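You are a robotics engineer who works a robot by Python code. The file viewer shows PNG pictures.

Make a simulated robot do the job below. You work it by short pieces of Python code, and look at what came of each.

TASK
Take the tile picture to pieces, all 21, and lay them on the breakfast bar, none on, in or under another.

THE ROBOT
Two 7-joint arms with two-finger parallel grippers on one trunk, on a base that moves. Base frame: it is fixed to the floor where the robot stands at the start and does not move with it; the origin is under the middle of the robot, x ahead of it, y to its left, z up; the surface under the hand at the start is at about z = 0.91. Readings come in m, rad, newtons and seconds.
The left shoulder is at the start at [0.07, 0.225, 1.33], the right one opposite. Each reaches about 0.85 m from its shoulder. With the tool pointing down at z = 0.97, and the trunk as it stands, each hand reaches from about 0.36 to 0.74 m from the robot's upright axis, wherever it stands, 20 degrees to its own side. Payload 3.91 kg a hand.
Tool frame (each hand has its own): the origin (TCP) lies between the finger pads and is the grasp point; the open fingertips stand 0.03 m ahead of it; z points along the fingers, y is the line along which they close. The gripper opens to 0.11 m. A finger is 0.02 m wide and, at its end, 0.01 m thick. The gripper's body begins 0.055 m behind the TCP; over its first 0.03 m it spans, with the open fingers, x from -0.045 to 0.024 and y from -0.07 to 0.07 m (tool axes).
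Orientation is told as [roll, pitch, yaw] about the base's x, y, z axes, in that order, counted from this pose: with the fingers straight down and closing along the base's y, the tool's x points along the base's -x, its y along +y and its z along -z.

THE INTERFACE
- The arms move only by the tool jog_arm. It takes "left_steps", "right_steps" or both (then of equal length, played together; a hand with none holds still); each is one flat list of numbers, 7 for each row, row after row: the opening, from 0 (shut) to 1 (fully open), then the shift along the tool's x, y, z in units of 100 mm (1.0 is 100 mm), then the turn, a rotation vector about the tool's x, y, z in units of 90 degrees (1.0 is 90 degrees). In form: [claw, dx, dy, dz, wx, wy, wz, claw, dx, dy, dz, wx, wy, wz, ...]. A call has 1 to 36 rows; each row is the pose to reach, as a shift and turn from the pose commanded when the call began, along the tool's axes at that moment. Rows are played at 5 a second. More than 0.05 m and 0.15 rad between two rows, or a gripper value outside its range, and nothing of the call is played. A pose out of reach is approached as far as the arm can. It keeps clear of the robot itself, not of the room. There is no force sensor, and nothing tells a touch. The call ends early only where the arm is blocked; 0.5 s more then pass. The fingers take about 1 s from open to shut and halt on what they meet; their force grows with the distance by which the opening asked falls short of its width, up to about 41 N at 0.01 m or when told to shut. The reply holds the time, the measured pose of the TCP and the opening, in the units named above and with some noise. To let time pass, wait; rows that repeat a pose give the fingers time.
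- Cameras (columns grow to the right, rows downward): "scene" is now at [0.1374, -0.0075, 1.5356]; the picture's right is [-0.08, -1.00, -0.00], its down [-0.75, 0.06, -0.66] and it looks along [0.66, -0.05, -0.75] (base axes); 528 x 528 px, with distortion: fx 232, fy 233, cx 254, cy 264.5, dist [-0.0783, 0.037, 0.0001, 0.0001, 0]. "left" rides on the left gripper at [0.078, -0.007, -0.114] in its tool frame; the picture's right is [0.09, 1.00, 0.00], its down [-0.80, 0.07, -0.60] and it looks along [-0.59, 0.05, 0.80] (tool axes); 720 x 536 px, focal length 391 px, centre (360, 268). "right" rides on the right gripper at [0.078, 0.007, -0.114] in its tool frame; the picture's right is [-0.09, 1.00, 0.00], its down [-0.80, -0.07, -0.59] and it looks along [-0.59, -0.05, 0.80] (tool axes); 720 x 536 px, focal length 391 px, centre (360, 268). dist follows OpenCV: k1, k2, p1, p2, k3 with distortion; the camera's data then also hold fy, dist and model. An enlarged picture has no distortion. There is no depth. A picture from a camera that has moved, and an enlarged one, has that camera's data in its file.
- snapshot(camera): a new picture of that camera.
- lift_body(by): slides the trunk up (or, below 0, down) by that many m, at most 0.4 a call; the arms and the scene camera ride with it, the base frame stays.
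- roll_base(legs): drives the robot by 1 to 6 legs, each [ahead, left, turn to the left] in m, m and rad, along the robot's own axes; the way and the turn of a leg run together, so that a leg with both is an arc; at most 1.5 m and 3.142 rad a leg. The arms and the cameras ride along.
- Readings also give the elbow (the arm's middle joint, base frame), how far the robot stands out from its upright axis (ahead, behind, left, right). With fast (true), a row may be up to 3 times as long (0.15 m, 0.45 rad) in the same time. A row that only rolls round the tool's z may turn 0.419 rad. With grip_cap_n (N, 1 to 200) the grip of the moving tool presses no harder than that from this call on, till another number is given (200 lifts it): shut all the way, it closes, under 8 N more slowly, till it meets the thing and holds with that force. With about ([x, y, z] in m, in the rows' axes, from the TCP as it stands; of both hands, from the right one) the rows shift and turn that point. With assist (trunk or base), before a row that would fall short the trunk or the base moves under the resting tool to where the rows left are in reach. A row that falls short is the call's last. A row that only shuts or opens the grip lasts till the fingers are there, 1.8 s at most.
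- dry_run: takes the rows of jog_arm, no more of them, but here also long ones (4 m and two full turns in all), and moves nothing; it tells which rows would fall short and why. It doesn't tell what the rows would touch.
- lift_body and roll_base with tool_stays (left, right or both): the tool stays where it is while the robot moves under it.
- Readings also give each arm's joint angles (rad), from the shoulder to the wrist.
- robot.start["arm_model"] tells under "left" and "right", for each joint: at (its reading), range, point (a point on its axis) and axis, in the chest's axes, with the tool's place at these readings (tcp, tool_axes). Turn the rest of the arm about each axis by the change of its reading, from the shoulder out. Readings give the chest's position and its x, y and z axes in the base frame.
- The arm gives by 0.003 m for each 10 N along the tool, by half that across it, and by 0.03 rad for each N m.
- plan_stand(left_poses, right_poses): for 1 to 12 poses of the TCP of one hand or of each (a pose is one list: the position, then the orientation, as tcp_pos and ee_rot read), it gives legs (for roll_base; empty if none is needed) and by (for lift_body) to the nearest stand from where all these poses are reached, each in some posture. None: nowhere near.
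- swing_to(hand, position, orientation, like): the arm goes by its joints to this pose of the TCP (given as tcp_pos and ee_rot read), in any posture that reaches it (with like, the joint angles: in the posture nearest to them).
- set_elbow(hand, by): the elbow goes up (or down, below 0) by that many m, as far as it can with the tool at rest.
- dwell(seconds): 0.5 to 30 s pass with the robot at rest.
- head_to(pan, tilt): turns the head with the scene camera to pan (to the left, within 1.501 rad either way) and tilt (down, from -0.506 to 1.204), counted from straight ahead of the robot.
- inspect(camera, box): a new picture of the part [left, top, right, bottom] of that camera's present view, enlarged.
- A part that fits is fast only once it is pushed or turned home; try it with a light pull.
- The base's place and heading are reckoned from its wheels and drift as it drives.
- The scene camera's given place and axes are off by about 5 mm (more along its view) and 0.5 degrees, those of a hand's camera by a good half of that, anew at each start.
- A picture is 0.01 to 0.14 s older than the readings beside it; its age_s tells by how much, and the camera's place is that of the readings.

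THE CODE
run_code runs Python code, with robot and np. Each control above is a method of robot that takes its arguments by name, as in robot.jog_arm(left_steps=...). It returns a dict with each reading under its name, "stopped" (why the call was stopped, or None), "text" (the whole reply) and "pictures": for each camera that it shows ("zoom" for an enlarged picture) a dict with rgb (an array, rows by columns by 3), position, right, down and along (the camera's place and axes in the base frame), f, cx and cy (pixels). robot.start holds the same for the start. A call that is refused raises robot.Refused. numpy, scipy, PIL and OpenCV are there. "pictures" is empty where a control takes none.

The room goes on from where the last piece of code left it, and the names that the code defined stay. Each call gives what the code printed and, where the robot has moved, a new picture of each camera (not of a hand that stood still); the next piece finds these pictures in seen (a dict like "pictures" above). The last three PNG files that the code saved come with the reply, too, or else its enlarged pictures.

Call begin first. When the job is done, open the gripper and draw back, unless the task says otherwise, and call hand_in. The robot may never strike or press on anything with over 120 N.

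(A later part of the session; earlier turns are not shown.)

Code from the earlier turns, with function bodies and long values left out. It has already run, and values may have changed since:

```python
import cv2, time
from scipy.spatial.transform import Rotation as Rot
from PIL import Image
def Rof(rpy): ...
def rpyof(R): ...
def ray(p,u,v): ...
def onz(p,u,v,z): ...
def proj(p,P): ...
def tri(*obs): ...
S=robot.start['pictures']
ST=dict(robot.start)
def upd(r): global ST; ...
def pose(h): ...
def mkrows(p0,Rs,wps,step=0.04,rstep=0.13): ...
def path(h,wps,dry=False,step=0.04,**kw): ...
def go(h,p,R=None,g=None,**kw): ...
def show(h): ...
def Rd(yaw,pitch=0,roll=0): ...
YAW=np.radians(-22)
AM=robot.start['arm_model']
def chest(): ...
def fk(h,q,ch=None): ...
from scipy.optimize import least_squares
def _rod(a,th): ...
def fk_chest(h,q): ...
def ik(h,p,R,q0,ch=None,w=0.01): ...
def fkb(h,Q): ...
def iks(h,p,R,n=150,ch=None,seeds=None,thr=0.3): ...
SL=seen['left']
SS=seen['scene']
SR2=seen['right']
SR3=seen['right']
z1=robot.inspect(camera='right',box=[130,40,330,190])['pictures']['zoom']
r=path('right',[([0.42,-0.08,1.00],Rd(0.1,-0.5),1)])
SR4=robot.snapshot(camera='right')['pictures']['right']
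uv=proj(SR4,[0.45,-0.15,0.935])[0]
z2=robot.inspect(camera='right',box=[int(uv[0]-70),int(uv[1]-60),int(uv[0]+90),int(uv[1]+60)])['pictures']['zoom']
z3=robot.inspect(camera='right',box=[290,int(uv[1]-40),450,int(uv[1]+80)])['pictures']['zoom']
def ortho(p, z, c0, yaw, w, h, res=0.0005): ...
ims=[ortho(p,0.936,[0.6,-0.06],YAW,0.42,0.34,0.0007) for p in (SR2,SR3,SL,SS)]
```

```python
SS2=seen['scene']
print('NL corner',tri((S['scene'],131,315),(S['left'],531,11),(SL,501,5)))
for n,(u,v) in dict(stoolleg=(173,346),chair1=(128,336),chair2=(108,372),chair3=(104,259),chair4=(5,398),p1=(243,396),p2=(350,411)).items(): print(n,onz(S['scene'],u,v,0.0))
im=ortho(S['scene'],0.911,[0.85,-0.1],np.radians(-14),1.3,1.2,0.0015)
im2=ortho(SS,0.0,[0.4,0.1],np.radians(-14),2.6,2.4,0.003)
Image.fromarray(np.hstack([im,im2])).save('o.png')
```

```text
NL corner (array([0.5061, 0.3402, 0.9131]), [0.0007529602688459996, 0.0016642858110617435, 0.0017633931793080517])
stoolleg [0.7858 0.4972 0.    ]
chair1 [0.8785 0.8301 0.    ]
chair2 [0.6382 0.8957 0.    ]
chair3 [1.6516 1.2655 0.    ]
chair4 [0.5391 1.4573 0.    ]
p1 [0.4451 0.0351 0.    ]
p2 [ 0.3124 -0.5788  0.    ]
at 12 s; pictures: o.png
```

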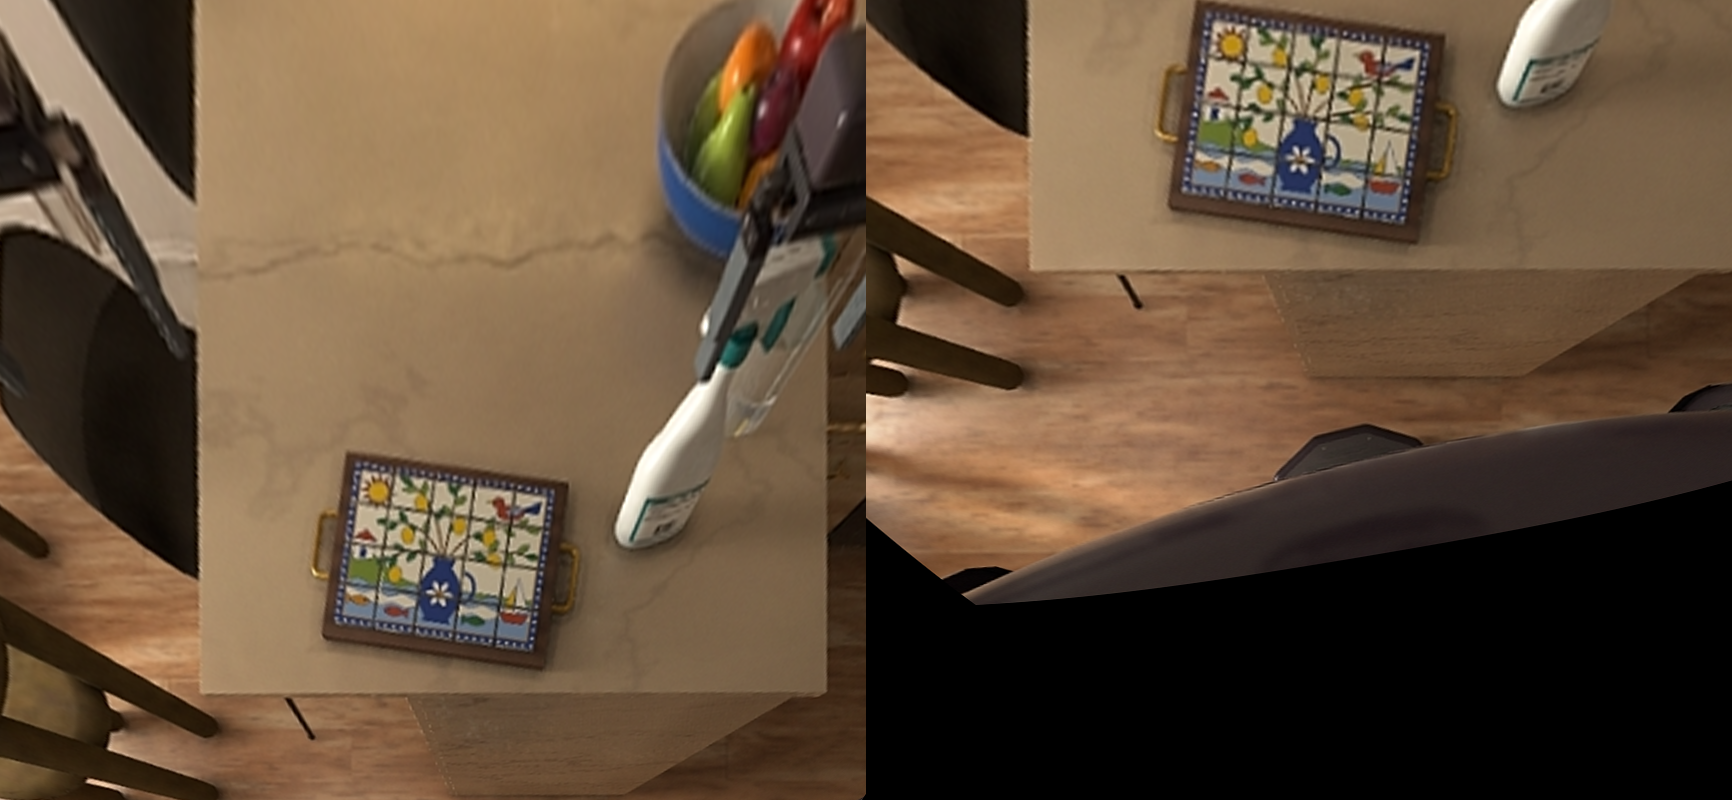

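```python
def reachmap(h,P,n=6):
    # P in chest frame, tool down, yaw free
    rg=np.array(AM[h]['range']);N=len(P)
    Q=np.tile([1.6,0.3,-2.1,1.2,-1.15,0.3,0.],(N,1))
    for k in range(120):
        pp,RR,pts,axs=fkb(h,Q)
        zt=RR[:,:,2];er=np.cross(zt,[0,0,-1.])
        e=np.c_[P-pp,0.25*er[:,:2]]
        J=np.concatenate([np.cross(axs,pp[:,None]-pts),0.25*axs[:,:,:2]],2).transpose(0,2,1)
        Jp=J.transpose(0,2,1)@np.linalg.inv(J@J.transpose(0,2,1)+(3e-4 if k<100 else 1e-5)*np.eye(5))
        dq=np.einsum('nij,nj->ni',Jp,e)
        if k<100:
            g=0.12*(np.exp(-(Q-rg[:,0])/0.25)-np.exp(-(rg[:,1]-Q)/0.25))
            dq+=g-np.einsum('nij,nj->ni',Jp@J,g)
        dq*=np.minimum(1,0.2/np.maximum(1e-9,np.abs(dq).max(1)))[:,None]
        Q=np.clip(Q+dq,rg[:,0],rg[:,1])
    m=np.minimum(Q-rg[:,0],rg[:,1]-Q)[:,:6].min(1);m[np.linalg.norm(e,axis=1)>0.002]=-1
    return m,Q,np.array([rpyof(R)[2] for R in RR])
xs=np.arange(0.75,0.14,-0.05);ys=np.arange(0.2,-0.86,-0.075)
for zc in (1.40,1.30,1.22):
    P=np.array([[x,y,0.96-zc] for x in xs for y in ys]);m,Q,yw=reachmap('right',P)
    print('chest z',zc);print('     '+' '.join('%5.2f'%y for y in ys))
    for i,x in enumerate(xs): print('%.2f '%x+' '.join('%5.2f'%v if v>=0 else '    .' for v in m.reshape(len(xs),-1)[i]))
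upd(robot.head_to(pan=1.3,tilt=0.95))
```

```text
chest z 1.4
      0.20  0.12  0.05 -0.03 -0.10 -0.18 -0.25 -0.33 -0.40 -0.48 -0.55 -0.63 -0.70 -0.78 -0.85
0.75     .     .     .     .     .     .     .     .     .     .     .     .     .     .     .
0.70     .     .     .     .     .     .     .     .     .     .     .     .     .     .     .
0.65     .     .     .     .     .     .     .     .     .     .     .     .     .     .     .
0.60     .     .     .  0.14  0.37  0.38  0.39  0.39  0.39     .     .     .     .     .     .
0.55     .     .  0.08  0.36  0.38  0.39  0.40  0.40  0.40  0.41  0.11     .     .     .     .
0.50     .     .  0.27  0.38  0.40  0.40  0.40  0.40  0.41  0.41  0.42  0.05     .     .     .
0.45     .  0.09  0.35  0.39  0.40  0.40  0.40  0.40  0.41  0.41  0.42  0.45     .     .     .
0.40     .  0.15  0.36  0.40  0.40  0.40  0.39  0.40  0.41  0.43  0.43  0.44  0.28     .     .
0.35     .  0.17  0.36  0.39  0.39  0.38  0.39  0.41  0.44  0.46  0.47  0.47  0.48     .     .
0.30     .  0.17  0.35  0.38  0.38  0.37  0.39  0.44  0.49  0.52  0.53  0.52  0.51  0.21     .
0.25     .  0.14  0.33  0.36  0.36  0.28  0.27  0.32  0.43  0.59  0.61  0.60  0.58  0.42     .
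0.20     .  0.09  0.28  0.34  0.27  0.18  0.16  0.21  0.33  0.50  0.71  0.70  0.69  0.60     .
0.15     .  0.03  0.19  0.29  0.20  0.11  0.08  0.13  0.25  0.43  0.61  0.67  0.67  0.77     .
chest z 1.3
      0.20  0.12  0.05 -0.03 -0.10 -0.18 -0.25 -0.33 -0.40 -0.48 -0.55 -0.63 -0.70 -0.78 -0.85
0.75     .     .     .     .     .     .     .     .     .     .     .     .     .     .     .
0.70     .     .     .     .     .     .     .     .     .     .     .     .     .     .     .
0.65     .     .     .     .  0.08  0.25  0.27  0.18     .     .     .     .     .     .     .
0.60     .     .     .  0.29  0.32  0.32  0.31  0.29  0.28  0.23     .     .     .     .     .
0.55     .     .  0.20  0.35  0.35  0.34  0.32  0.30  0.28  0.26  0.27     .     .     .     .
0.50     .  0.04  0.31  0.38  0.37  0.34  0.31  0.28  0.26  0.24  0.24  0.25     .     .     .
0.45     .  0.13  0.37  0.39  0.38  0.34  0.29  0.25  0.22  0.21  0.21  0.22     .     .     .
0.40     .  0.16  0.39  0.41  0.38  0.33  0.27  0.22  0.18  0.16  0.16  0.18  0.24     .     .
0.35     .  0.17  0.39  0.42  0.37  0.31  0.24  0.17  0.14  0.15  0.15  0.15  0.18     .     .
0.30     .  0.15  0.36  0.38  0.25  0.17  0.17  0.14  0.17  0.23  0.25  0.21  0.16  0.22     .
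0.25     .  0.10  0.31  0.26  0.11  0.02  0.02  0.09  0.22  0.38  0.40  0.37  0.25  0.20     .
0.20     .  0.04  0.23  0.16     .     .     .     .  0.10  0.30  0.49  0.51  0.42  0.21  0.07
0.15     .     .  0.12  0.09     .     .     .     .  0.02  0.22  0.36  0.44  0.55  0.38  0.15
chest z 1.22
      0.20  0.12  0.05 -0.03 -0.10 -0.18 -0.25 -0.33 -0.40 -0.48 -0.55 -0.63 -0.70 -0.78 -0.85
0.75     .     .     .     .     .     .     .     .     .     .     .     .     .     .     .
0.70     .     .     .     .     .     .     .     .     .     .     .     .     .     .     .
0.65     .     .     .     .  0.13  0.22  0.23  0.17     .     .     .     .     .     .     .
0.60     .     .  0.04  0.31  0.30  0.28  0.25  0.22  0.18  0.16     .     .     .     .     .
0.55     .     .  0.22  0.35  0.33  0.30  0.26  0.22  0.18  0.15  0.13     .     .     .     .
0.50     .  0.06  0.32  0.38  0.35  0.31  0.25  0.19  0.15  0.11  0.10  0.11     .     .     .
0.45     .  0.14  0.38  0.40  0.36  0.30  0.23  0.15  0.09  0.05  0.04  0.06     .     .     .
0.40     .  0.18  0.41  0.42  0.37  0.29  0.19  0.09  0.00     .     .     .  0.04     .     .
0.35     .  0.19  0.41  0.43  0.30  0.23  0.14  0.00     .     .     .     .     .     .     .
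0.30     .  0.17  0.39  0.28  0.13  0.05  0.05     .  0.17  0.38  0.41  0.35     .  0.02     .
0.25     .  0.14  0.35  0.15     .     .     .     .  0.09  0.29  0.41  0.46  0.43     .     .
0.20     .  0.08  0.27  0.04     .     .     .     .     .  0.20  0.30  0.37  0.48  0.05     .
0.15     .  0.00  0.18     .     .     .     .     .     .  0.12  0.18  0.27  0.40  0.56     .
at 14 s; pictures: scene
```

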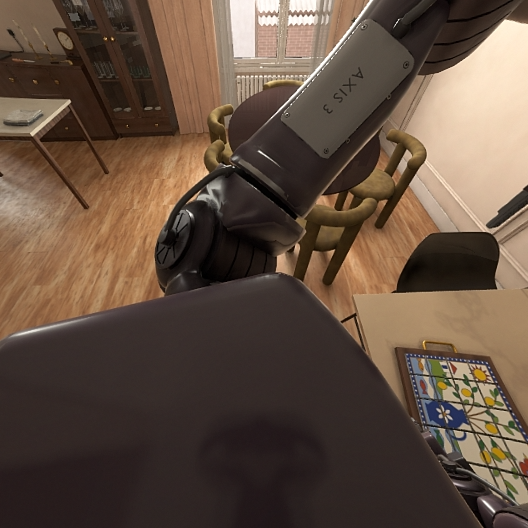

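```python
upd(robot.head_to(pan=0,tilt=0.9))
r=path('right',[([0.45,-0.10,1.10],Rd(0.1),1),([0.42,-0.10,1.12],Rd(1.6),1),([0.42,-0.10,1.12],Rd(3.0),1)]);show('right');print(ST['right_joint angles'])
r=path('right',[([0.40,-0.10,1.15],Rd(3.0,-0.25),1)]);show('right');print(ST['right_joint angles'])
```

```text
right [ 0.4208 -0.0993  1.1189] [-0.001  0.006  3.001] gap 0.1101 t 21.8
[1.96, 0.443, -2.169, 1.965, -1.051, 0.159, 0.028]
right [ 0.399  -0.0987  1.1494] [ 0.002 -0.257  3.004] gap 0.1101 t 23.4
[1.993, 0.45, -2.143, 1.888, -1.114, 0.496, -0.051]
at 23 s; pictures: scene, right
```

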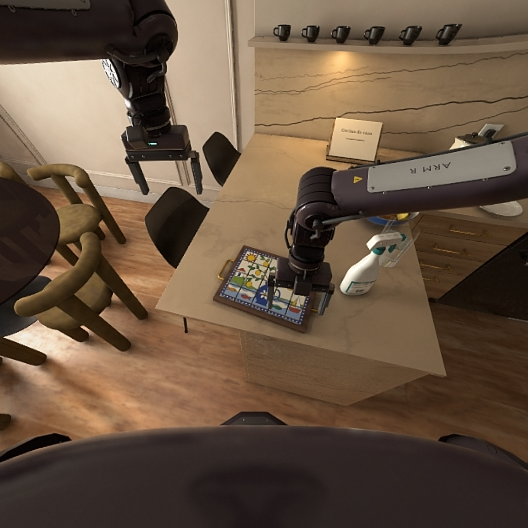

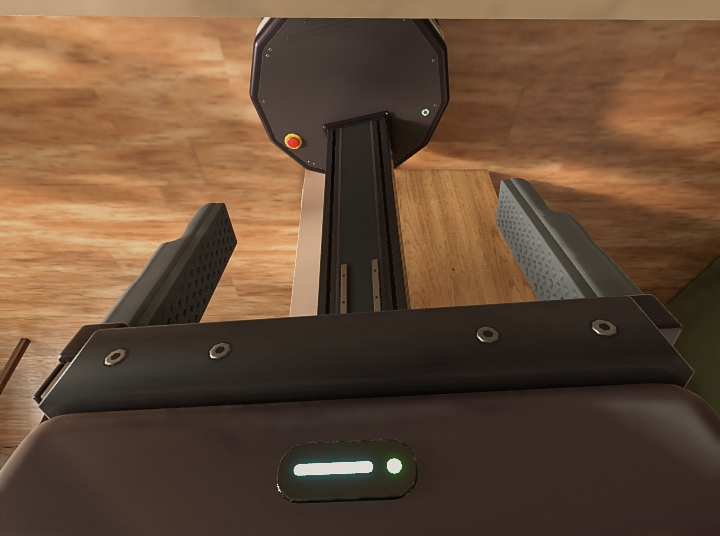

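```python
r=path('right',[([0.42,-0.15,1.15],Rd(2.4),1)]);show('right')
r=upd(robot.roll_base(legs=[[0.0,0.366,0.0],[0.12,0,0]]));print(r['text'])
upd(robot.head_to(pan=0,tilt=1.0))
```

```text
right [ 0.4192 -0.1515  1.1517] [-0.004  0.001  2.398] gap 0.1101 t 25.8
clock: 30.0
left_tcp_pos: [0.6945, 0.5523, 1.3496]
left_ee_rot: [0.002, 0.001, -0.003]
left_finger_gap: 0.1099
left_joint angles: [2.283, 0.318, -2.231, 1.232, -1.459, 0.752, 2.299]
left_elbow: [0.4167, 0.6762, 1.6081]
right_tcp_pos: [0.538, 0.2209, 1.1502]
right_ee_rot: [-0.003, -0.001, 2.395]
right_finger_gap: 0.1101
right_joint angles: [2.03, 0.648, -2.145, 2.053, -1.15, 0.185, 0.513]
right_elbow: [0.4167, -0.0182, 1.5258]
trunk travel left (down, up): [-0.921, 0.019]
robot x, y, heading: [0.1179, 0.374, -0.004]
stands out: [0.628, 0.265, 0.384, 0.469]
chest position: [0.1254, 0.374, 1.4257]
chest axes: [[1.0, -0.0034, -0.0057], [0.0034, 1.0, 0.0003], [0.0057, -0.0004, 1.0]]
head pan, tilt: [-0.002, 0.901]
at 31 s; pictures: scene, right, left
```

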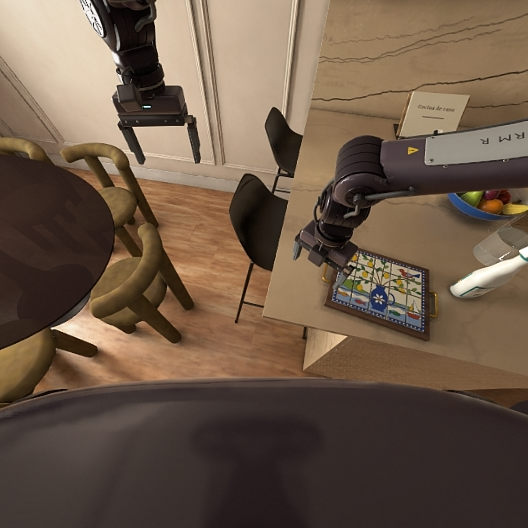

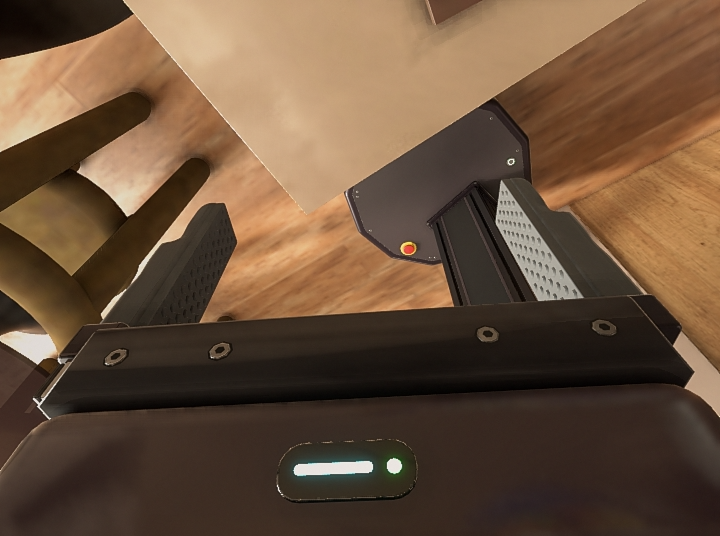

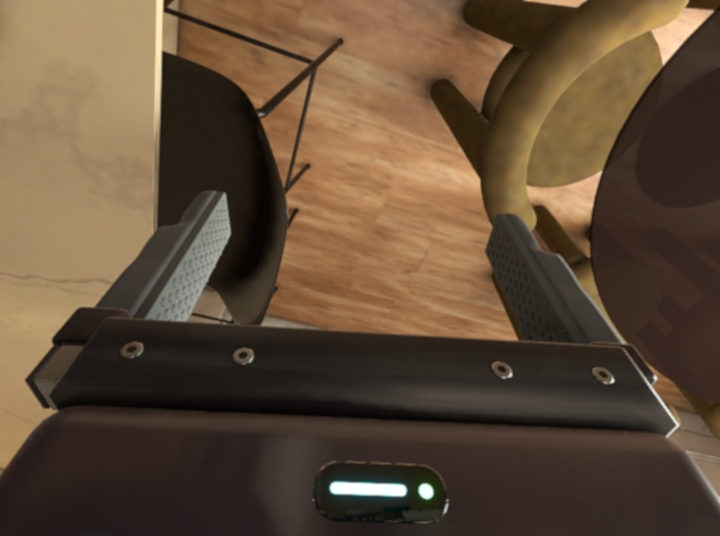

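```python
for n,(u,v) in dict(leg1=(236,323),leg2=(304,339),panel=(303,371)).items(): print(n,onz(seen['scene'],u,v,0.0))
r=upd(robot.roll_base(legs=[[0.148,-0.008,0.0],[0,0,0.283]]));print(r['text'])
upd(robot.head_to(pan=-0.6,tilt=0.95))
```

```text
leg1 [0.7799 0.5003 0.    ]
leg2 [0.6625 0.025  0.    ]
panel [0.4558 0.0544 0.    ]
clock: 34.3
left_tcp_pos: [0.7559, 0.7106, 1.3506]
left_ee_rot: [0.001, 0.0, 0.305]
left_finger_gap: 0.1099
left_joint angles: [2.283, 0.318, -2.229, 1.232, -1.459, 0.752, 2.3]
left_elbow: [0.4554, 0.7422, 1.6055]
right_tcp_pos: [0.707, 0.3467, 1.1522]
right_ee_rot: [-0.005, 0.003, 2.703]
right_finger_gap: 0.1101
right_joint angles: [2.03, 0.648, -2.145, 2.054, -1.15, 0.183, 0.513]
right_elbow: [0.6658, 0.0814, 1.5267]
trunk travel left (down, up): [-0.921, 0.019]
robot x, y, heading: [0.2637, 0.3685, 0.307]
stands out: [0.626, 0.265, 0.386, 0.468]
chest position: [0.269, 0.3675, 1.4264]
chest axes: [[0.9539, 0.3002, -0.0042], [-0.3002, 0.9539, -0.0003], [0.0039, 0.0015, 1.0]]
head pan, tilt: [-0.002, 1.002]
at 36 s; pictures: scene, right, left
```

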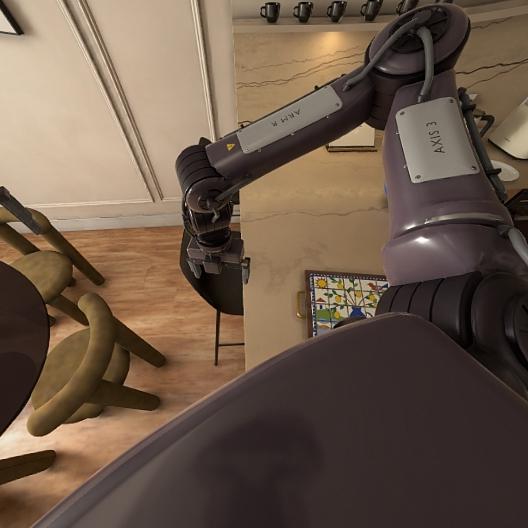

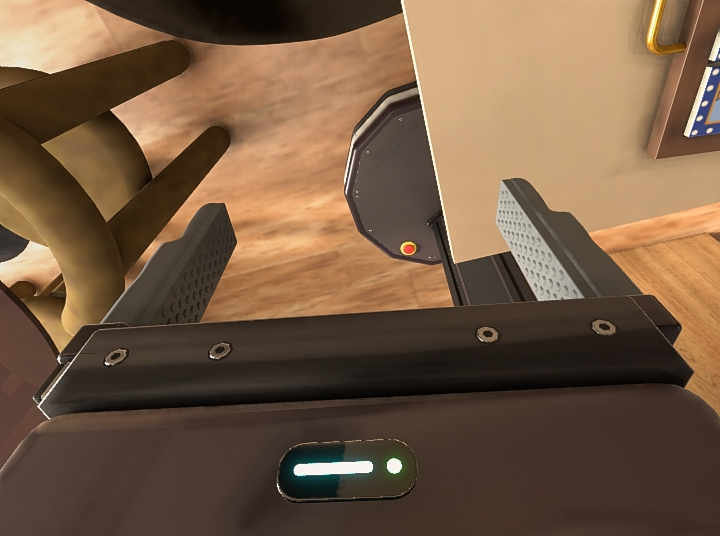

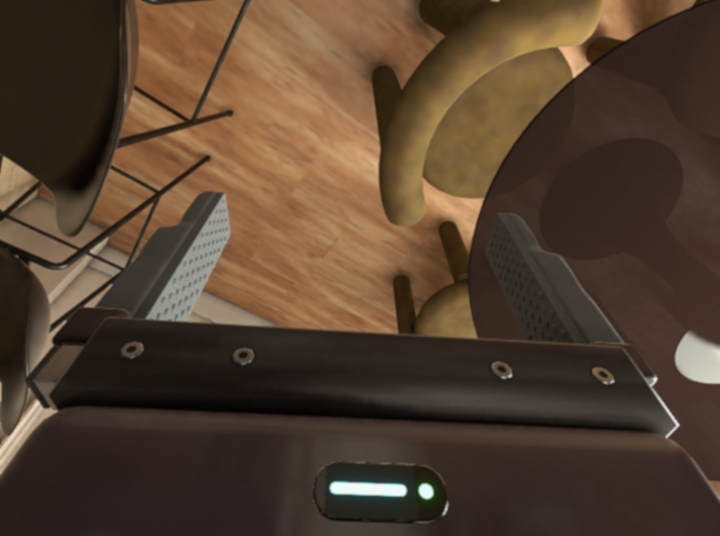

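```python
TC=np.array([0.594,-0.055]);TY=np.radians(-22)
def T(a,b,z): return np.array([TC[0]+a*np.cos(TY)-b*np.sin(TY),TC[1]+a*np.sin(TY)+b*np.cos(TY),z])
def Tinv(p):
    d=np.array(p)[...,:2]-TC; return np.stack([d[...,0]*np.cos(TY)+d[...,1]*np.sin(TY),-d[...,0]*np.sin(TY)+d[...,1]*np.cos(TY)],-1)
def RT(deg=180): return Rd(TY+np.radians(deg))
def snap():
    r=robot.snapshot(camera='right');return r
V=[]
def view():
    robot.dwell(seconds=0.5)
    r=robot.snapshot(camera='right');p=dict(r['pictures']['right']);V.append(p);return p
r=robot.snapshot(camera='right');print(r.keys());print(r['text'])
r=go('right',T(0.0,0.03,1.15),RT());show('right');print(ST['right_joint angles'],ST['right_elbow'])
p=view();print({k:v for k,v in p.items() if k!='rgb'})
```

```text
dict_keys(['stopped', 'text', 'taken', 'pictures'])
taken
right [0.6547 0.1538 1.1527] [ 0.    -0.002  2.728] gap 0.1101 t 37.6
[2.423, 1.489, -2.485, 2.388, -1.478, -0.009, 0.016] [0.5231, -0.1014, 1.4446]
{'position': array([0.7225, 0.1156, 1.2667]), 'right': array([-0.4812, -0.8766,  0.0006]), 'down': array([-0.705 ,  0.3874,  0.594 ]), 'along': array([-0.521 ,  0.2854, -0.8045]), 'f': 390.9, 'cx': 360.0, 'cy': 268.0, 'age_s': 0.051}
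at 38 s; pictures: scene, right
```

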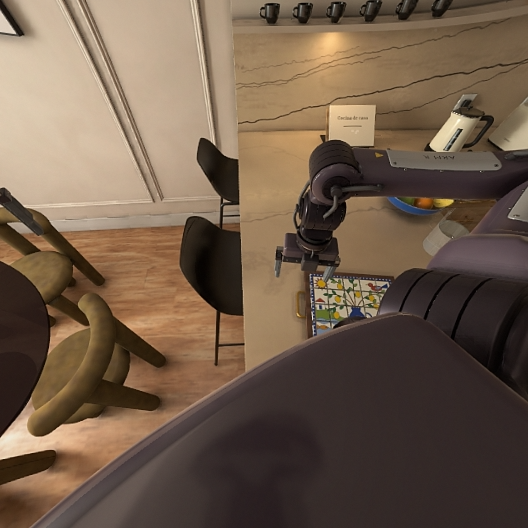

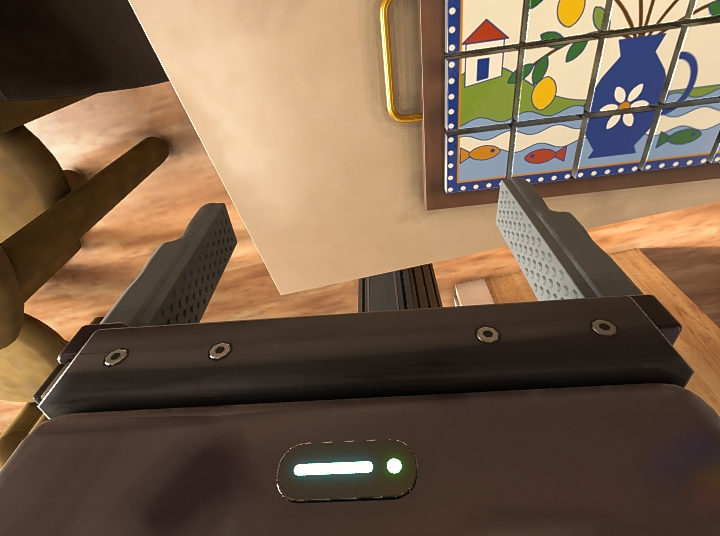

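```python
print(r['text'][:600])
BY=np.radians(-14)
def B(u,v,z): return np.array([u*np.cos(BY)-v*np.sin(BY),u*np.sin(BY)+v*np.cos(BY),z])
def Binv(p):
    p=np.array(p);return np.stack([p[...,0]*np.cos(BY)+p[...,1]*np.sin(BY),-p[...,0]*np.sin(BY)+p[...,1]*np.cos(BY)],-1)
c,C=chest()
us=[0.89,0.85,0.82,0.76,0.69,0.62,0.55,0.48];vs=np.arange(0.40,-0.12,-0.07)
for z in (0.945,1.02,1.12):
    P=np.array([C.T@(B(u,v,z)-c) for u in us for v in vs]);m,Q,yw=reachmap('right',P)
    print('z',z);print('     '+' '.join('%5.2f'%y for y in vs))
    for i,x in enumerate(us): print('%.2f '%x+' '.join('%5.2f'%v if v>=0 else '    .' for v in m.reshape(len(us),-1)[i]))
```

```text
clock: 37.6
left_tcp_pos: [0.7563, 0.7082, 1.3506]
left_ee_rot: [0.003, 0.0, 0.305]
left_finger_gap: 0.1099
left_joint angles: [2.278, 0.318, -2.231, 1.23, -1.454, 0.75, 2.302]
left_elbow: [0.456, 0.7443, 1.605]
right_tcp_pos: [0.6547, 0.1538, 1.1527]
right_ee_rot: [0.0, -0.002, 2.728]
right_finger_gap: 0.1101
right_joint angles: [2.423, 1.489, -2.485, 2.388, -1.478, -0.009, 0.016]
right_elbow: [0.5231, -0.1014, 1.4446]
right hand out of reach, approached as far as the arm can: row 6 (row 6: joint 3, 5 at its end (1 is at the shoulder); short by 0.034 m and 0.0 rad)
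right joints allow a turn a
z 0.945
      0.40  0.33  0.26  0.19  0.12  0.05 -0.02 -0.09
0.89  0.16  0.41  0.49  0.46  0.31  0.06     .     .
0.85  0.45  0.46  0.48  0.50  0.52  0.52  0.24     .
0.82  0.45  0.47  0.48  0.51  0.53  0.57  0.51  0.12
0.76  0.46  0.48  0.50  0.54  0.58  0.63  0.68  0.66
0.69  0.46  0.49  0.54  0.60  0.67  0.74  0.77  0.77
0.62  0.46  0.51  0.59  0.62  0.68  0.74  0.69  0.62
0.55  0.45  0.46  0.42  0.43  0.50  0.61  0.59  0.42
0.48  0.41  0.32  0.28  0.29  0.37  0.49  0.53  0.26
z 1.02
      0.40  0.33  0.26  0.19  0.12  0.05 -0.02 -0.09
0.89  0.36  0.36  0.36  0.36  0.37  0.29  0.00     .
0.85  0.36  0.36  0.35  0.35  0.35  0.37  0.43  0.07
0.82  0.36  0.35  0.35  0.35  0.35  0.36  0.39  0.33
0.76  0.36  0.35  0.34  0.35  0.37  0.40  0.43  0.46
0.69  0.35  0.34  0.34  0.38  0.45  0.51  0.56  0.60
0.62  0.34  0.33  0.37  0.44  0.51  0.61  0.57  0.59
0.55  0.33  0.26  0.22  0.24  0.32  0.44  0.43  0.44
0.48  0.20  0.10  0.06  0.08  0.16  0.30  0.38  0.39
z 1.12
      0.40  0.33  0.26  0.19  0.12  0.05 -0.02 -0.09
0.89  0.24  0.22  0.20  0.17  0.16  0.16     .     .
0.85  0.25  0.22  0.18  0.14  0.11  0.10  0.12     .
0.82  0.25  0.21  0.16  0.11  0.07  0.05  0.06  0.15
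0.76  0.24  0.18  0.10  0.04  0.05  0.12  0.16  0.10
0.69  0.22  0.13  0.04  0.09  0.30  0.42  0.48  0.51
0.62  0.21  0.09  0.05  0.26  0.34  0.38  0.35  0.38
0.55  0.14  0.05  0.01  0.03  0.13  0.19  0.17  0.21
0.48     .     .     .     .     .  0.01  0.05  0.11
at 38 s; pictures: none, as the robot has not moved
```

```python
class Halt(Exception): pass
def upd(r):
    global ST
    for k,v in r.items():
        if k not in('pictures',): ST[k]=v
    bad=[l for l in r['text'].split('\n') if 'out of reach' in l or 'short' in l or 'block' in l]
    if r.get('stopped') or bad:
        print('STOPPED:',r.get('stopped'),bad); raise Halt()
    return r
V=[]
for (a,b,z,d,pit) in [(0.05,0.08,1.05,180,0),(0.06,0.0,1.10,180,0),(0.06,-0.05,1.04,180,0),(-0.02,-0.05,1.03,180,0),(-0.02,0.07,1.02,180,0),(0.0,0.04,1.04,270,0),(0.02,0.0,1.05,335,0)]:
    go('right',T(a,b,z),RT(d));show('right');print(ST['right_joint angles'])
    p=view();p['tcp'],p['R']=pose('right')
Image.fromarray(np.vstack([np.hstack([cv2.resize(p['rgb'],(480,357)) for p in V[i:i+3]]) for i in (0,3)])).save('o.png')
```

```text
STOPPED: None ['right hand out of reach, approached as far as the arm can: row 1 (row 1: joint 3, 5 at its end (1 is at the shoulder); short by 0.036 m and 0.0 rad)']
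Traceback (most recent call last):
  File "code21", line 13, in <module>
    go('right',T(a,b,z),RT(d));show('right');print(ST['right_joint angles'])
    ~~^^^^^^^^^^^^^^^^^^^^^^^^
  File "code3", line 34, in go
    return path(h,[(p,R,g)],**kw)
  File "code3", line 29, in path
    r=upd(robot.jog_arm(**a,**kw)); GR[h]=wps[-1][2]
  File "code21", line 9, in upd
    print('STOPPED:',r.get('stopped'),bad); raise Halt()
                                            ^^^^^^^^^^^^
Halt
at 39 s; pictures: scene
```

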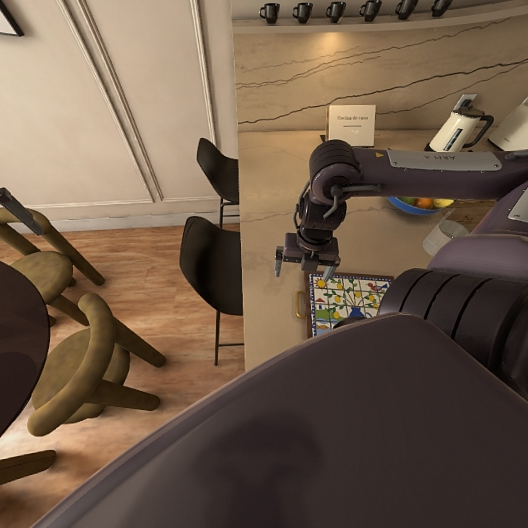

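```python
show('right');print(ST['right_joint angles'])
p0,Rn=pose('right')
for d in ([0,0,-0.1],[0.05,0.05,-0.1],[0.05,0.1,0]):
    print(d,go('right',p0+d,Rn,dry=True)['text'])
for o in iks('right',p0,Rn,thr=0.3)[:8]: print(o[0].round(2),round(o[1],2),o[2].round(2))
print()
for o in iks('right',T(0,0.05,1.0),RT(),thr=0.3)[:8]: print(o[0].round(2),round(o[1],2),o[2].round(2))
```

```text
right [0.6547 0.1512 1.1526] [-0.002 -0.002  2.728] gap 0.1101 t 38.6
[2.423, 1.487, -2.484, 2.384, -1.478, -0.007, 0.016]
[0, 0, -0.1] every row is in reach
[0.05, 0.05, -0.1] every row is in reach
[0.05, 0.1, 0] every row is in reach
[-0.3   1.88  0.12  2.38 -1.22  0.07  0.04] 0.13 [ 0.53 -0.09  1.51]
[-0.27  2.28 -0.09  2.41 -0.79  0.17  0.13] 0.1 [ 0.53 -0.03  1.61]
[ 2.43 -0.33  2.5   2.42  0.65  0.2   0.51] 0.07 [0.56 0.31 1.64]
[-0.69  1.67  0.61  2.36 -1.45 -0.    0.  ] 0.01 [ 0.52 -0.1   1.45]
[-0.32  2.57 -0.19  2.42 -0.47  0.22  0.21] 0.0 [0.54 0.04 1.66]

[ 1.39  1.88 -2.07  2.04 -0.94 -0.24 -0.81] 0.47 [ 0.41 -0.13  1.43]
[ 1.01  1.83 -1.77  2.06 -0.83 -0.19 -0.75] 0.46 [ 0.44 -0.13  1.46]
[ 0.65  1.83 -1.49  2.06 -0.74 -0.16 -0.71] 0.45 [ 0.45 -0.12  1.47]
[ 0.3   1.85 -1.21  2.07 -0.65 -0.13 -0.66] 0.44 [ 0.47 -0.11  1.49]
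[-0.02  1.9  -0.97  2.08 -0.55 -0.11 -0.61] 0.44 [ 0.5  -0.1   1.51]
[-0.38  2.01 -0.75  2.09 -0.37 -0.07 -0.51] 0.43 [ 0.53 -0.08  1.53]
[ 1.55  0.07  2.18  2.04  1.02 -0.28  0.23] 0.38 [0.69 0.22 1.41]
[-0.75  2.26 -0.63  2.09 -0.05 -0.04 -0.34] 0.3 [ 0.6  -0.02  1.55]
at 39 s; pictures: scene
```

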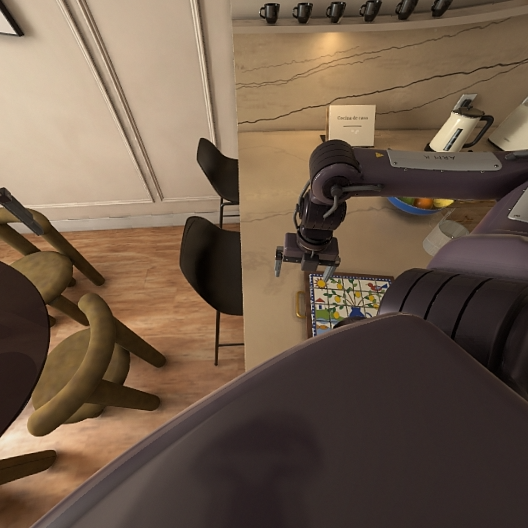

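```python
go('right',p0+[0.02,0,-0.13],Rn);show('right');print(ST['right_joint angles'],ST['right_elbow'])
V=[]
for (a,b,z,d,pit) in [(0.08,0.08,1.03,180,0),(0.08,0.0,1.05,180,0),(0.06,-0.05,1.03,180,0),(-0.02,-0.05,1.02,180,0),(-0.02,0.07,1.01,180,0),(0.0,0.04,1.02,270,0),(0.0,0.0,1.03,335,0)]:
    go('right',T(a,b,z),RT(d));show('right');print(ST['right_joint angles'],ST['right_elbow'])
    p=view();p['tcp'],p['R']=pose('right')
Image.fromarray(np.vstack([np.hstack([cv2.resize(p['rgb'],(480,357)) for p in V[i:i+3]]) for i in (0,3)])).save('o.png')
```

```text
right [0.6773 0.1543 1.0226] [ 0.    -0.002  2.728] gap 0.1101 t 40.6
[1.784, 1.309, -2.346, 2.114, -1.042, -0.237, -0.133] [0.5705, -0.0747, 1.4306]
right [ 0.6977 -0.0122  1.028 ] [-0.001  0.003  2.768] gap 0.1101 t 42.2
[1.778, 1.74, -2.218, 1.861, -1.147, -0.159, -0.792] [0.4567, -0.1242, 1.4094]
right [ 0.6692 -0.0833  1.0493] [-0.003  0.002  2.758] gap 0.1101 t 43.8
[1.7, 1.937, -2.042, 1.81, -1.232, -0.126, -1.021] [0.3986, -0.1276, 1.4119]
right [ 0.6298 -0.1249  1.0316] [-0.003  0.     2.749] gap 0.1101 t 45.1
[1.677, 2.049, -2.084, 1.756, -1.164, -0.122, -1.178] [0.3643, -0.1257, 1.4114]
right [ 0.5613 -0.0954  1.0202] [ 0.004 -0.003  2.758] gap 0.1101 t 46.6
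[1.592, 2.244, -2.108, 1.974, -1.091, -0.213, -1.203] [0.3039, -0.1101, 1.4156]
right [0.5985 0.018  1.0102] [ 0.004 -0.003  2.756] gap 0.1101 t 48.4
[1.614, 1.95, -2.227, 2.147, -1.047, -0.337, -0.77] [0.3911, -0.1296, 1.4118]
right [ 0.609  -0.0175  1.0193] [ 0.001  0.007 -1.948] gap 0.1101 t 52.0
[1.433, 1.965, -2.046, 2.08, -0.998, -0.23, -2.426] [0.3895, -0.1288, 1.4346]
right [ 0.595  -0.0548  1.0301] [-0.001 -0.002 -0.82 ] gap 0.1101 t 55.5
[-0.878, 2.468, -0.883, 2.108, 0.351, 0.014, -3.019] [0.6289, 0.0361, 1.5621]
at 56 s; pictures: scene, right, o.png
```

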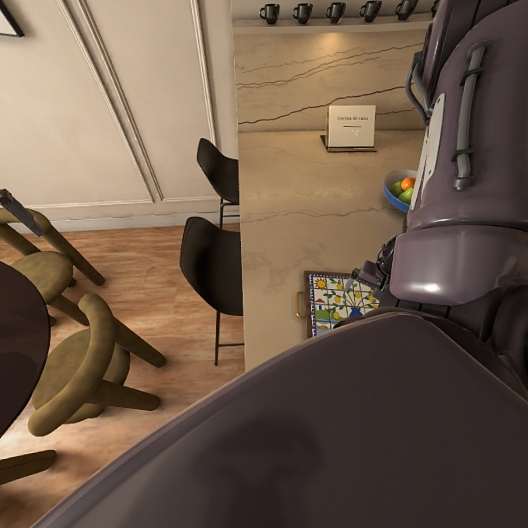

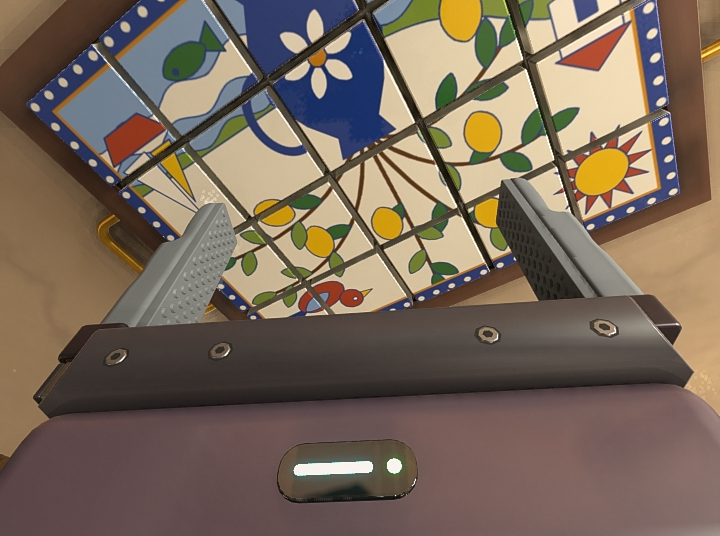

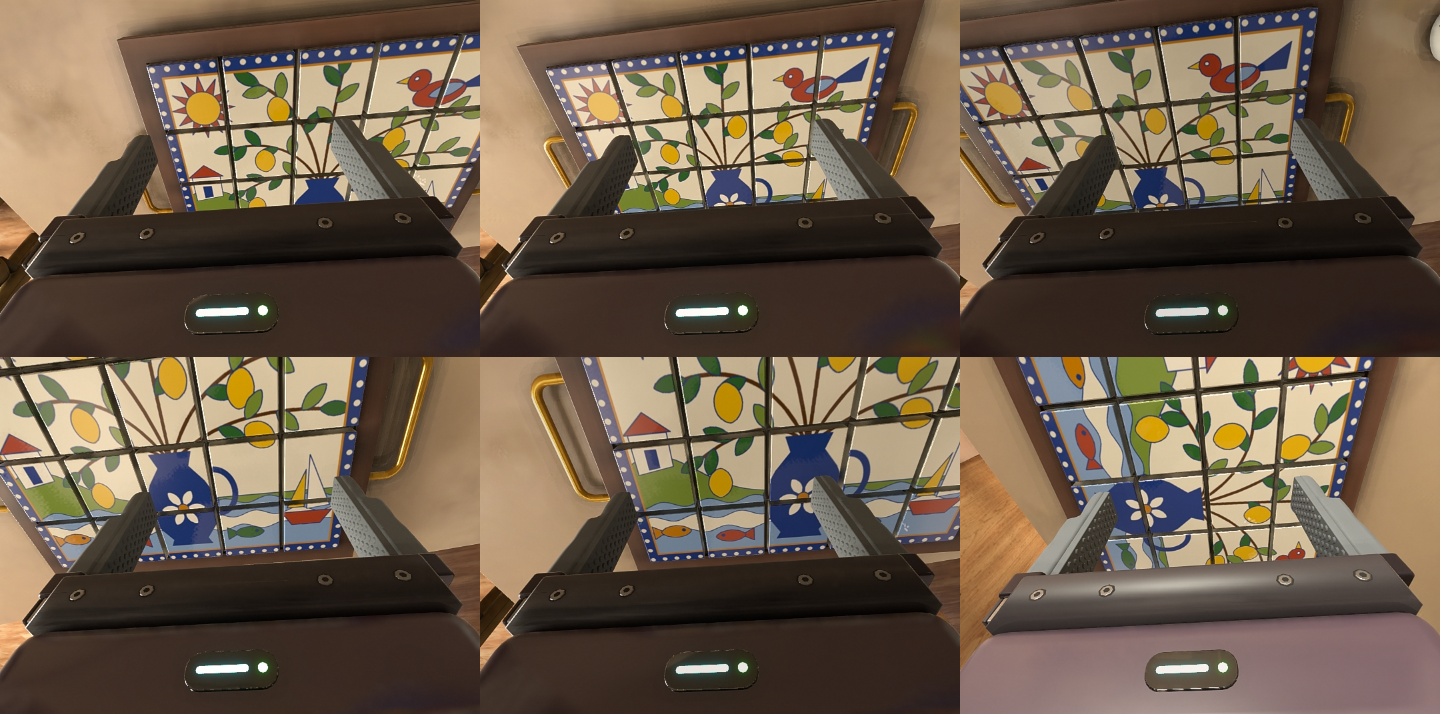

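```python
for (a,b,z,d,pit) in [(0.0,0.03,1.03,225,0),(0.0,0.06,1.03,135,0),(0.0,0.06,1.03,80,0),(0.03,0.04,1.03,180,0)]:
    go('right',T(a,b,z),RT(d));show('right');print(ST['right_joint angles'],ST['right_elbow'])
    p=view();p['tcp'],p['R']=pose('right')
# mask of gripper in image
def gmask(open_=True):
    m=np.full((536,720),255,np.uint8)
    cv2.fillPoly(m,[np.array([[0,400],[60,315],[100,310],[155,235],[180,228],[198,195],[232,195],[244,240],[215,312],[525,292],[490,225],[492,170],[532,172],[556,202],[580,205],[640,286],[690,300],[720,380],[720,536],[0,536]])],0)
    return m
sift=cv2.SIFT_create(contrastThreshold=0.02)
RES=0.0003;OW,OH=0.36,0.30
def ortho_uv(p,z,c0,yaw,w,h,res):
    a=np.array([np.cos(yaw),np.sin(yaw),0]);b=np.array([-np.sin(yaw),np.cos(yaw),0])
    W=int(round(w/res));H=int(round(h/res))
    jj,ii=np.meshgrid(np.arange(W),np.arange(H))
    P=np.array([c0[0],c0[1],z])+((H/2-ii)*res)[...,None]*a+((W/2-jj)*res)[...,None]*b
    uv=proj(p,P.reshape(-1,3)).reshape(H,W,2).astype(np.float32)
    dep=((P-p['position'])@p['along']);uv[dep<0.01]=-10
    return uv
def ortho2(p,z,c0,yaw,w,h,res,mask=None):
    uv=ortho_uv(p,z,c0,yaw,w,h,res)
    im=cv2.remap(np.ascontiguousarray(p['rgb']),uv[...,0],uv[...,1],cv2.INTER_CUBIC)
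    m=cv2.remap(np.full(p['rgb'].shape[:2],255,np.uint8) if mask is None else mask,uv[...,0],uv[...,1],cv2.INTER_NEAREST)
    return im,m,uv
F=[]
for p in V:
    im,m,uv=ortho2(p,0.932,TC,TY,OW,OH,RES,gmask())
    m=cv2.erode(m,np.ones((15,15),np.uint8))
    k,d=sift.detectAndCompute(cv2.cvtColor(im,cv2.COLOR_RGB2GRAY),m)
    xy=np.array([q.pt for q in k],np.float32)
    px=cv2.remap(uv,xy[:,0][None],xy[:,1][None],cv2.INTER_LINEAR)[0]
    F.append((xy,d,px,im,m))
M=[]
bf=cv2.BFMatcher()
for i in range(len(V)):
    for j in range(i+1,len(V)):
        mm=[a for a,b in bf.knnMatch(F[i][1],F[j][1],k=2) if a.distance<0.7*b.distance and np.linalg.norm(F[i][0][a.queryIdx]-F[j][0][a.trainIdx])<60]
        if len(mm)<12: continue
        A=np.array([F[i][0][a.queryIdx] for a in mm]);Bq=np.array([F[j][0][a.trainIdx] for a in mm])
        H,inl=cv2.findHomography(A,Bq,cv2.RANSAC,2.0);inl=inl.ravel()>0
        M.append((i,j,np.array([F[i][2][a.queryIdx] for a in mm])[inl],np.array([F[j][2][a.trainIdx] for a in mm])[inl]))
        print(i,j,inl.sum(),((Bq-A)[inl].mean(0)*RES*1000).round(1),end=' | ')
```

```text
right [ 0.6041 -0.0285  1.0303] [ 0.002  0.002 -2.746] gap 0.1101 t 59.4
[-0.4, 2.197, -0.866, 2.15, -0.187, -0.002, -1.264] [0.5448, -0.0455, 1.5749]
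right [0.6161 0.0027 1.0301] [ 0.002 -0.001  1.972] gap 0.1101 t 62.9
[-0.169, 2.047, -0.848, 2.171, -0.469, -0.063, 0.281] [0.5125, -0.0792, 1.5499]
right [0.6178 0.0001 1.0291] [-0.006 -0.001  1.008] gap 0.1101 t 65.4
[-0.017, 1.997, -0.946, 2.161, -0.541, -0.08, 1.199] [0.4929, -0.0902, 1.5404]
right [ 0.6346 -0.031   1.0305] [ 0.004 -0.005  2.766] gap 0.1101 t 69.2
[-0.304, 2.115, -0.796, 2.072, -0.367, 0.054, -0.511] [0.5303, -0.0599, 1.5597]
0 1 275 [-0.2  1.6] | 0 2 253 [0.1 1.1] | 0 3 112 [-0.3  1.1] | 0 4 88 [0.1 1.3] | 0 5 137 [-1.9  1.1] | 0 6 205 [-1.5  1.4] | 0 7 151 [-1.6  0.6] | 0 8 167 [-0.6  2.4] | 0 9 188 [0.3 2.9] | 0 10 273 [-0.4  1.4] | 1 2 342 [ 0.2 -0.5] | 1 3 112 [-0.  -0.4] | 1 4 81 [ 0.6 -0.2] | 1 5 145 [-1.9 -0.6] | 1 6 220 [-1.2 -0.2] | 1 7 185 [-1.3 -1. ] | 1 8 143 [-0.6  0.9] | 1 9 156 [0.2 1.3] | 1 10 260 [-0.3 -0.1] | 2 3 145 [-0.1  0.2] | 2 4 78 [0.5 0.4] | 2 5 122 [-2.2 -0. ] | 2 6 216 [-1.4  0.4] | 2 7 148 [-1.3 -0.4] | 2 8 110 [-1.3  1.3] | 2 9 127 [-0.2  1.8] | 2 10 252 [-0.2  0.4] | 3 4 209 [0.8 0.3] | 3 5 129 [-1.8 -0.4] | 3 6 202 [-1.3  0.3] | 3 7 190 [-1.5 -0.5] | 3 8 192 [-0.6  1. ] | 3 9 111 [0.4 1.4] | 3 10 214 [-0.1  0.6] | 4 5 157 [-2.2 -0.7] | 4 6 191 [-2.2  0. ] | 4 7 293 [-2.  -0.8] | 4 8 200 [-1.   0.7] | 4 9 106 [0. 1.] | 4 10 157 [-0.9  0.3] | 5 6 197 [0.7 0.6] | 5 7 222 [ 0.4 -0.1] | 5 8 206 [1.1 1.4] | 5 9 170 [2.1 1.7] | 5 10 174 [1.6 0.7] | 6 7 209 [-0.3 -0.8] | 6 8 176 [0.7 0.9] | 6 9 221 [1.7 1.4] | 6 10 273 [1.1 0.2] | 7 8 207 [0.9 1.5] | 7 9 166 [1.8 2. ] | 7 10 235 [1.2 1. ] | 8 9 208 [1.  0.4] | 8 10 216 [ 0.1 -0.7] | 9 10 159 [-0.8 -1.2] |
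at 70 s; pictures: scene, right
```

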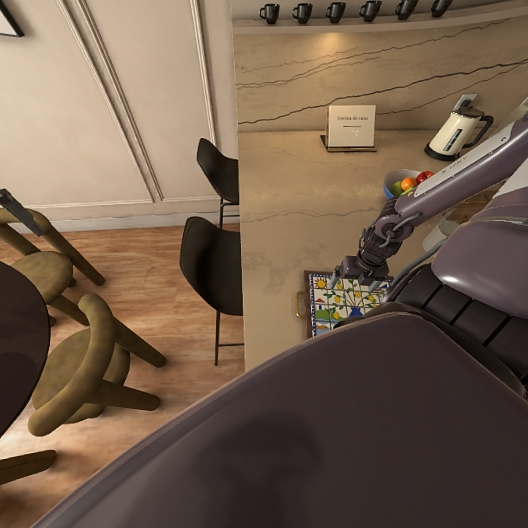

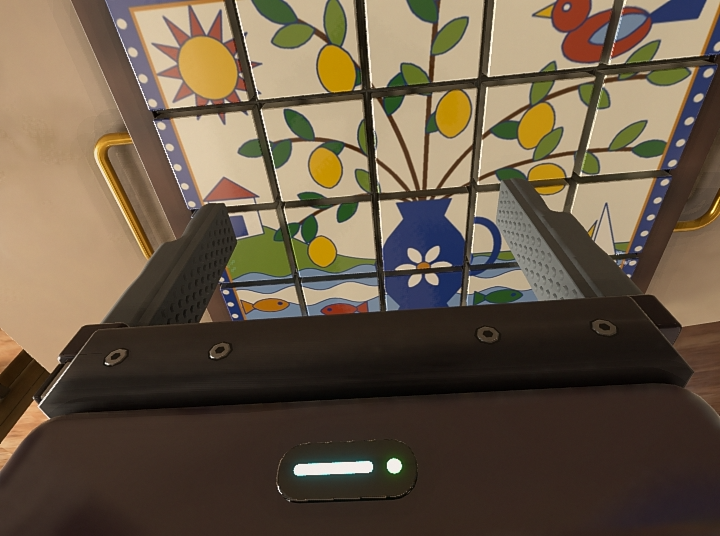

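```python
def camR(p): return np.stack([p['right'],p['down'],p['along']],1)
def corr(p,x,dv=None):
    Rc=camR(p);U,_,Vt=np.linalg.svd(Rc);Rc=U@Vt
    pos=np.array(p['position'])+Rc@x[:3];Rn=Rc@Rot.from_rotvec(x[3:6]).as_matrix()
    if dv is not None: pos=pos+dv[:3];Rn=Rot.from_rotvec(dv[3:6]).as_matrix()@Rn
    q=dict(p);q.update(position=pos,right=Rn[:,0],down=Rn[:,1],along=Rn[:,2]);return q
def onzv(p,uv,z):
    d=np.c_[(uv[:,0]-p['cx'])/p['f'],(uv[:,1]-p['cy'])/p['f'],np.ones(len(uv))]@camR(p).T
    return p['position']+d*((z-p['position'][2])/d[:,2])[:,None]
nV=len(V)
def res(x):
    ps=[corr(V[i],x[:6],x[7+6*i:13+6*i]) for i in range(nV)]
    r=[((onzv(ps[i],A[::3],x[6])-onzv(ps[j],Bq[::3],x[6]))[:,:2]/0.0004).ravel() for i,j,A,Bq in M]
    r.append(x[:3]/0.003);r.append(x[3:6]/0.005)
    r.append((x[7:].reshape(-1,6)/np.array([.0005]*3+[.0015]*3)).ravel())
    return np.concatenate(r)
x0=np.zeros(7+6*nV);x0[6]=0.932
s=least_squares(res,x0,x_scale=0.001);X=s.x
print(X[:7],np.sqrt((s.fun**2).mean()));print((X[7:].reshape(-1,6)*1000).round(2))
CAL=X[:6].copy();ZT=X[6]
print('cam offset in tool',V[0]['R'].T@camR(V[0])@CAL[:3])
PV=[corr(V[i],CAL,X[7+6*i:13+6*i]) for i in range(nV)]
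ims=[ortho2(p,ZT,TC,TY,OW,OH,RES,gmask()) for p in PV]
st=np.array([np.where(m[...,None]>0,im.astype(np.float32),np.nan) for im,m,_ in ims])
import warnings;warnings.filterwarnings('ignore')
MOS=np.nan_to_num(np.nanmedian(st,0)).astype(np.uint8)
Image.fromarray(MOS).save('o.png')
```

```text
[ 0.0002  0.0015  0.0006  0.0017 -0.0036 -0.0001  0.9338] 0.40464548924971394
[[-1.22  0.35 -0.28 -0.01  1.18  0.1 ]
 [ 0.17  0.06  0.26 -0.3  -0.17 -0.28]
 [ 0.12  0.49  1.07 -0.48 -0.48 -0.41]
 [ 0.35  0.88 -0.37 -0.91 -0.5  -0.34]
 [ 0.49 -0.02 -1.12  0.37  0.05 -0.58]
 [ 0.17 -0.11  0.94 -0.67  0.35 -0.76]
 [ 0.3   0.6  -0.22 -0.11  0.63  0.1 ]
 [-0.43 -0.73 -0.64 -0.23 -0.14  1.29]
 [ 0.35 -1.14  0.72 -0.97 -0.79  0.57]
 [-0.01 -0.22  0.69  1.46 -1.84 -0.73]
 [-0.28 -0.17 -1.03 -0.38 -1.05  0.88]]
cam offset in tool [-0.0015  0.0001 -0.0004]
at 70 s; pictures: o.png
```

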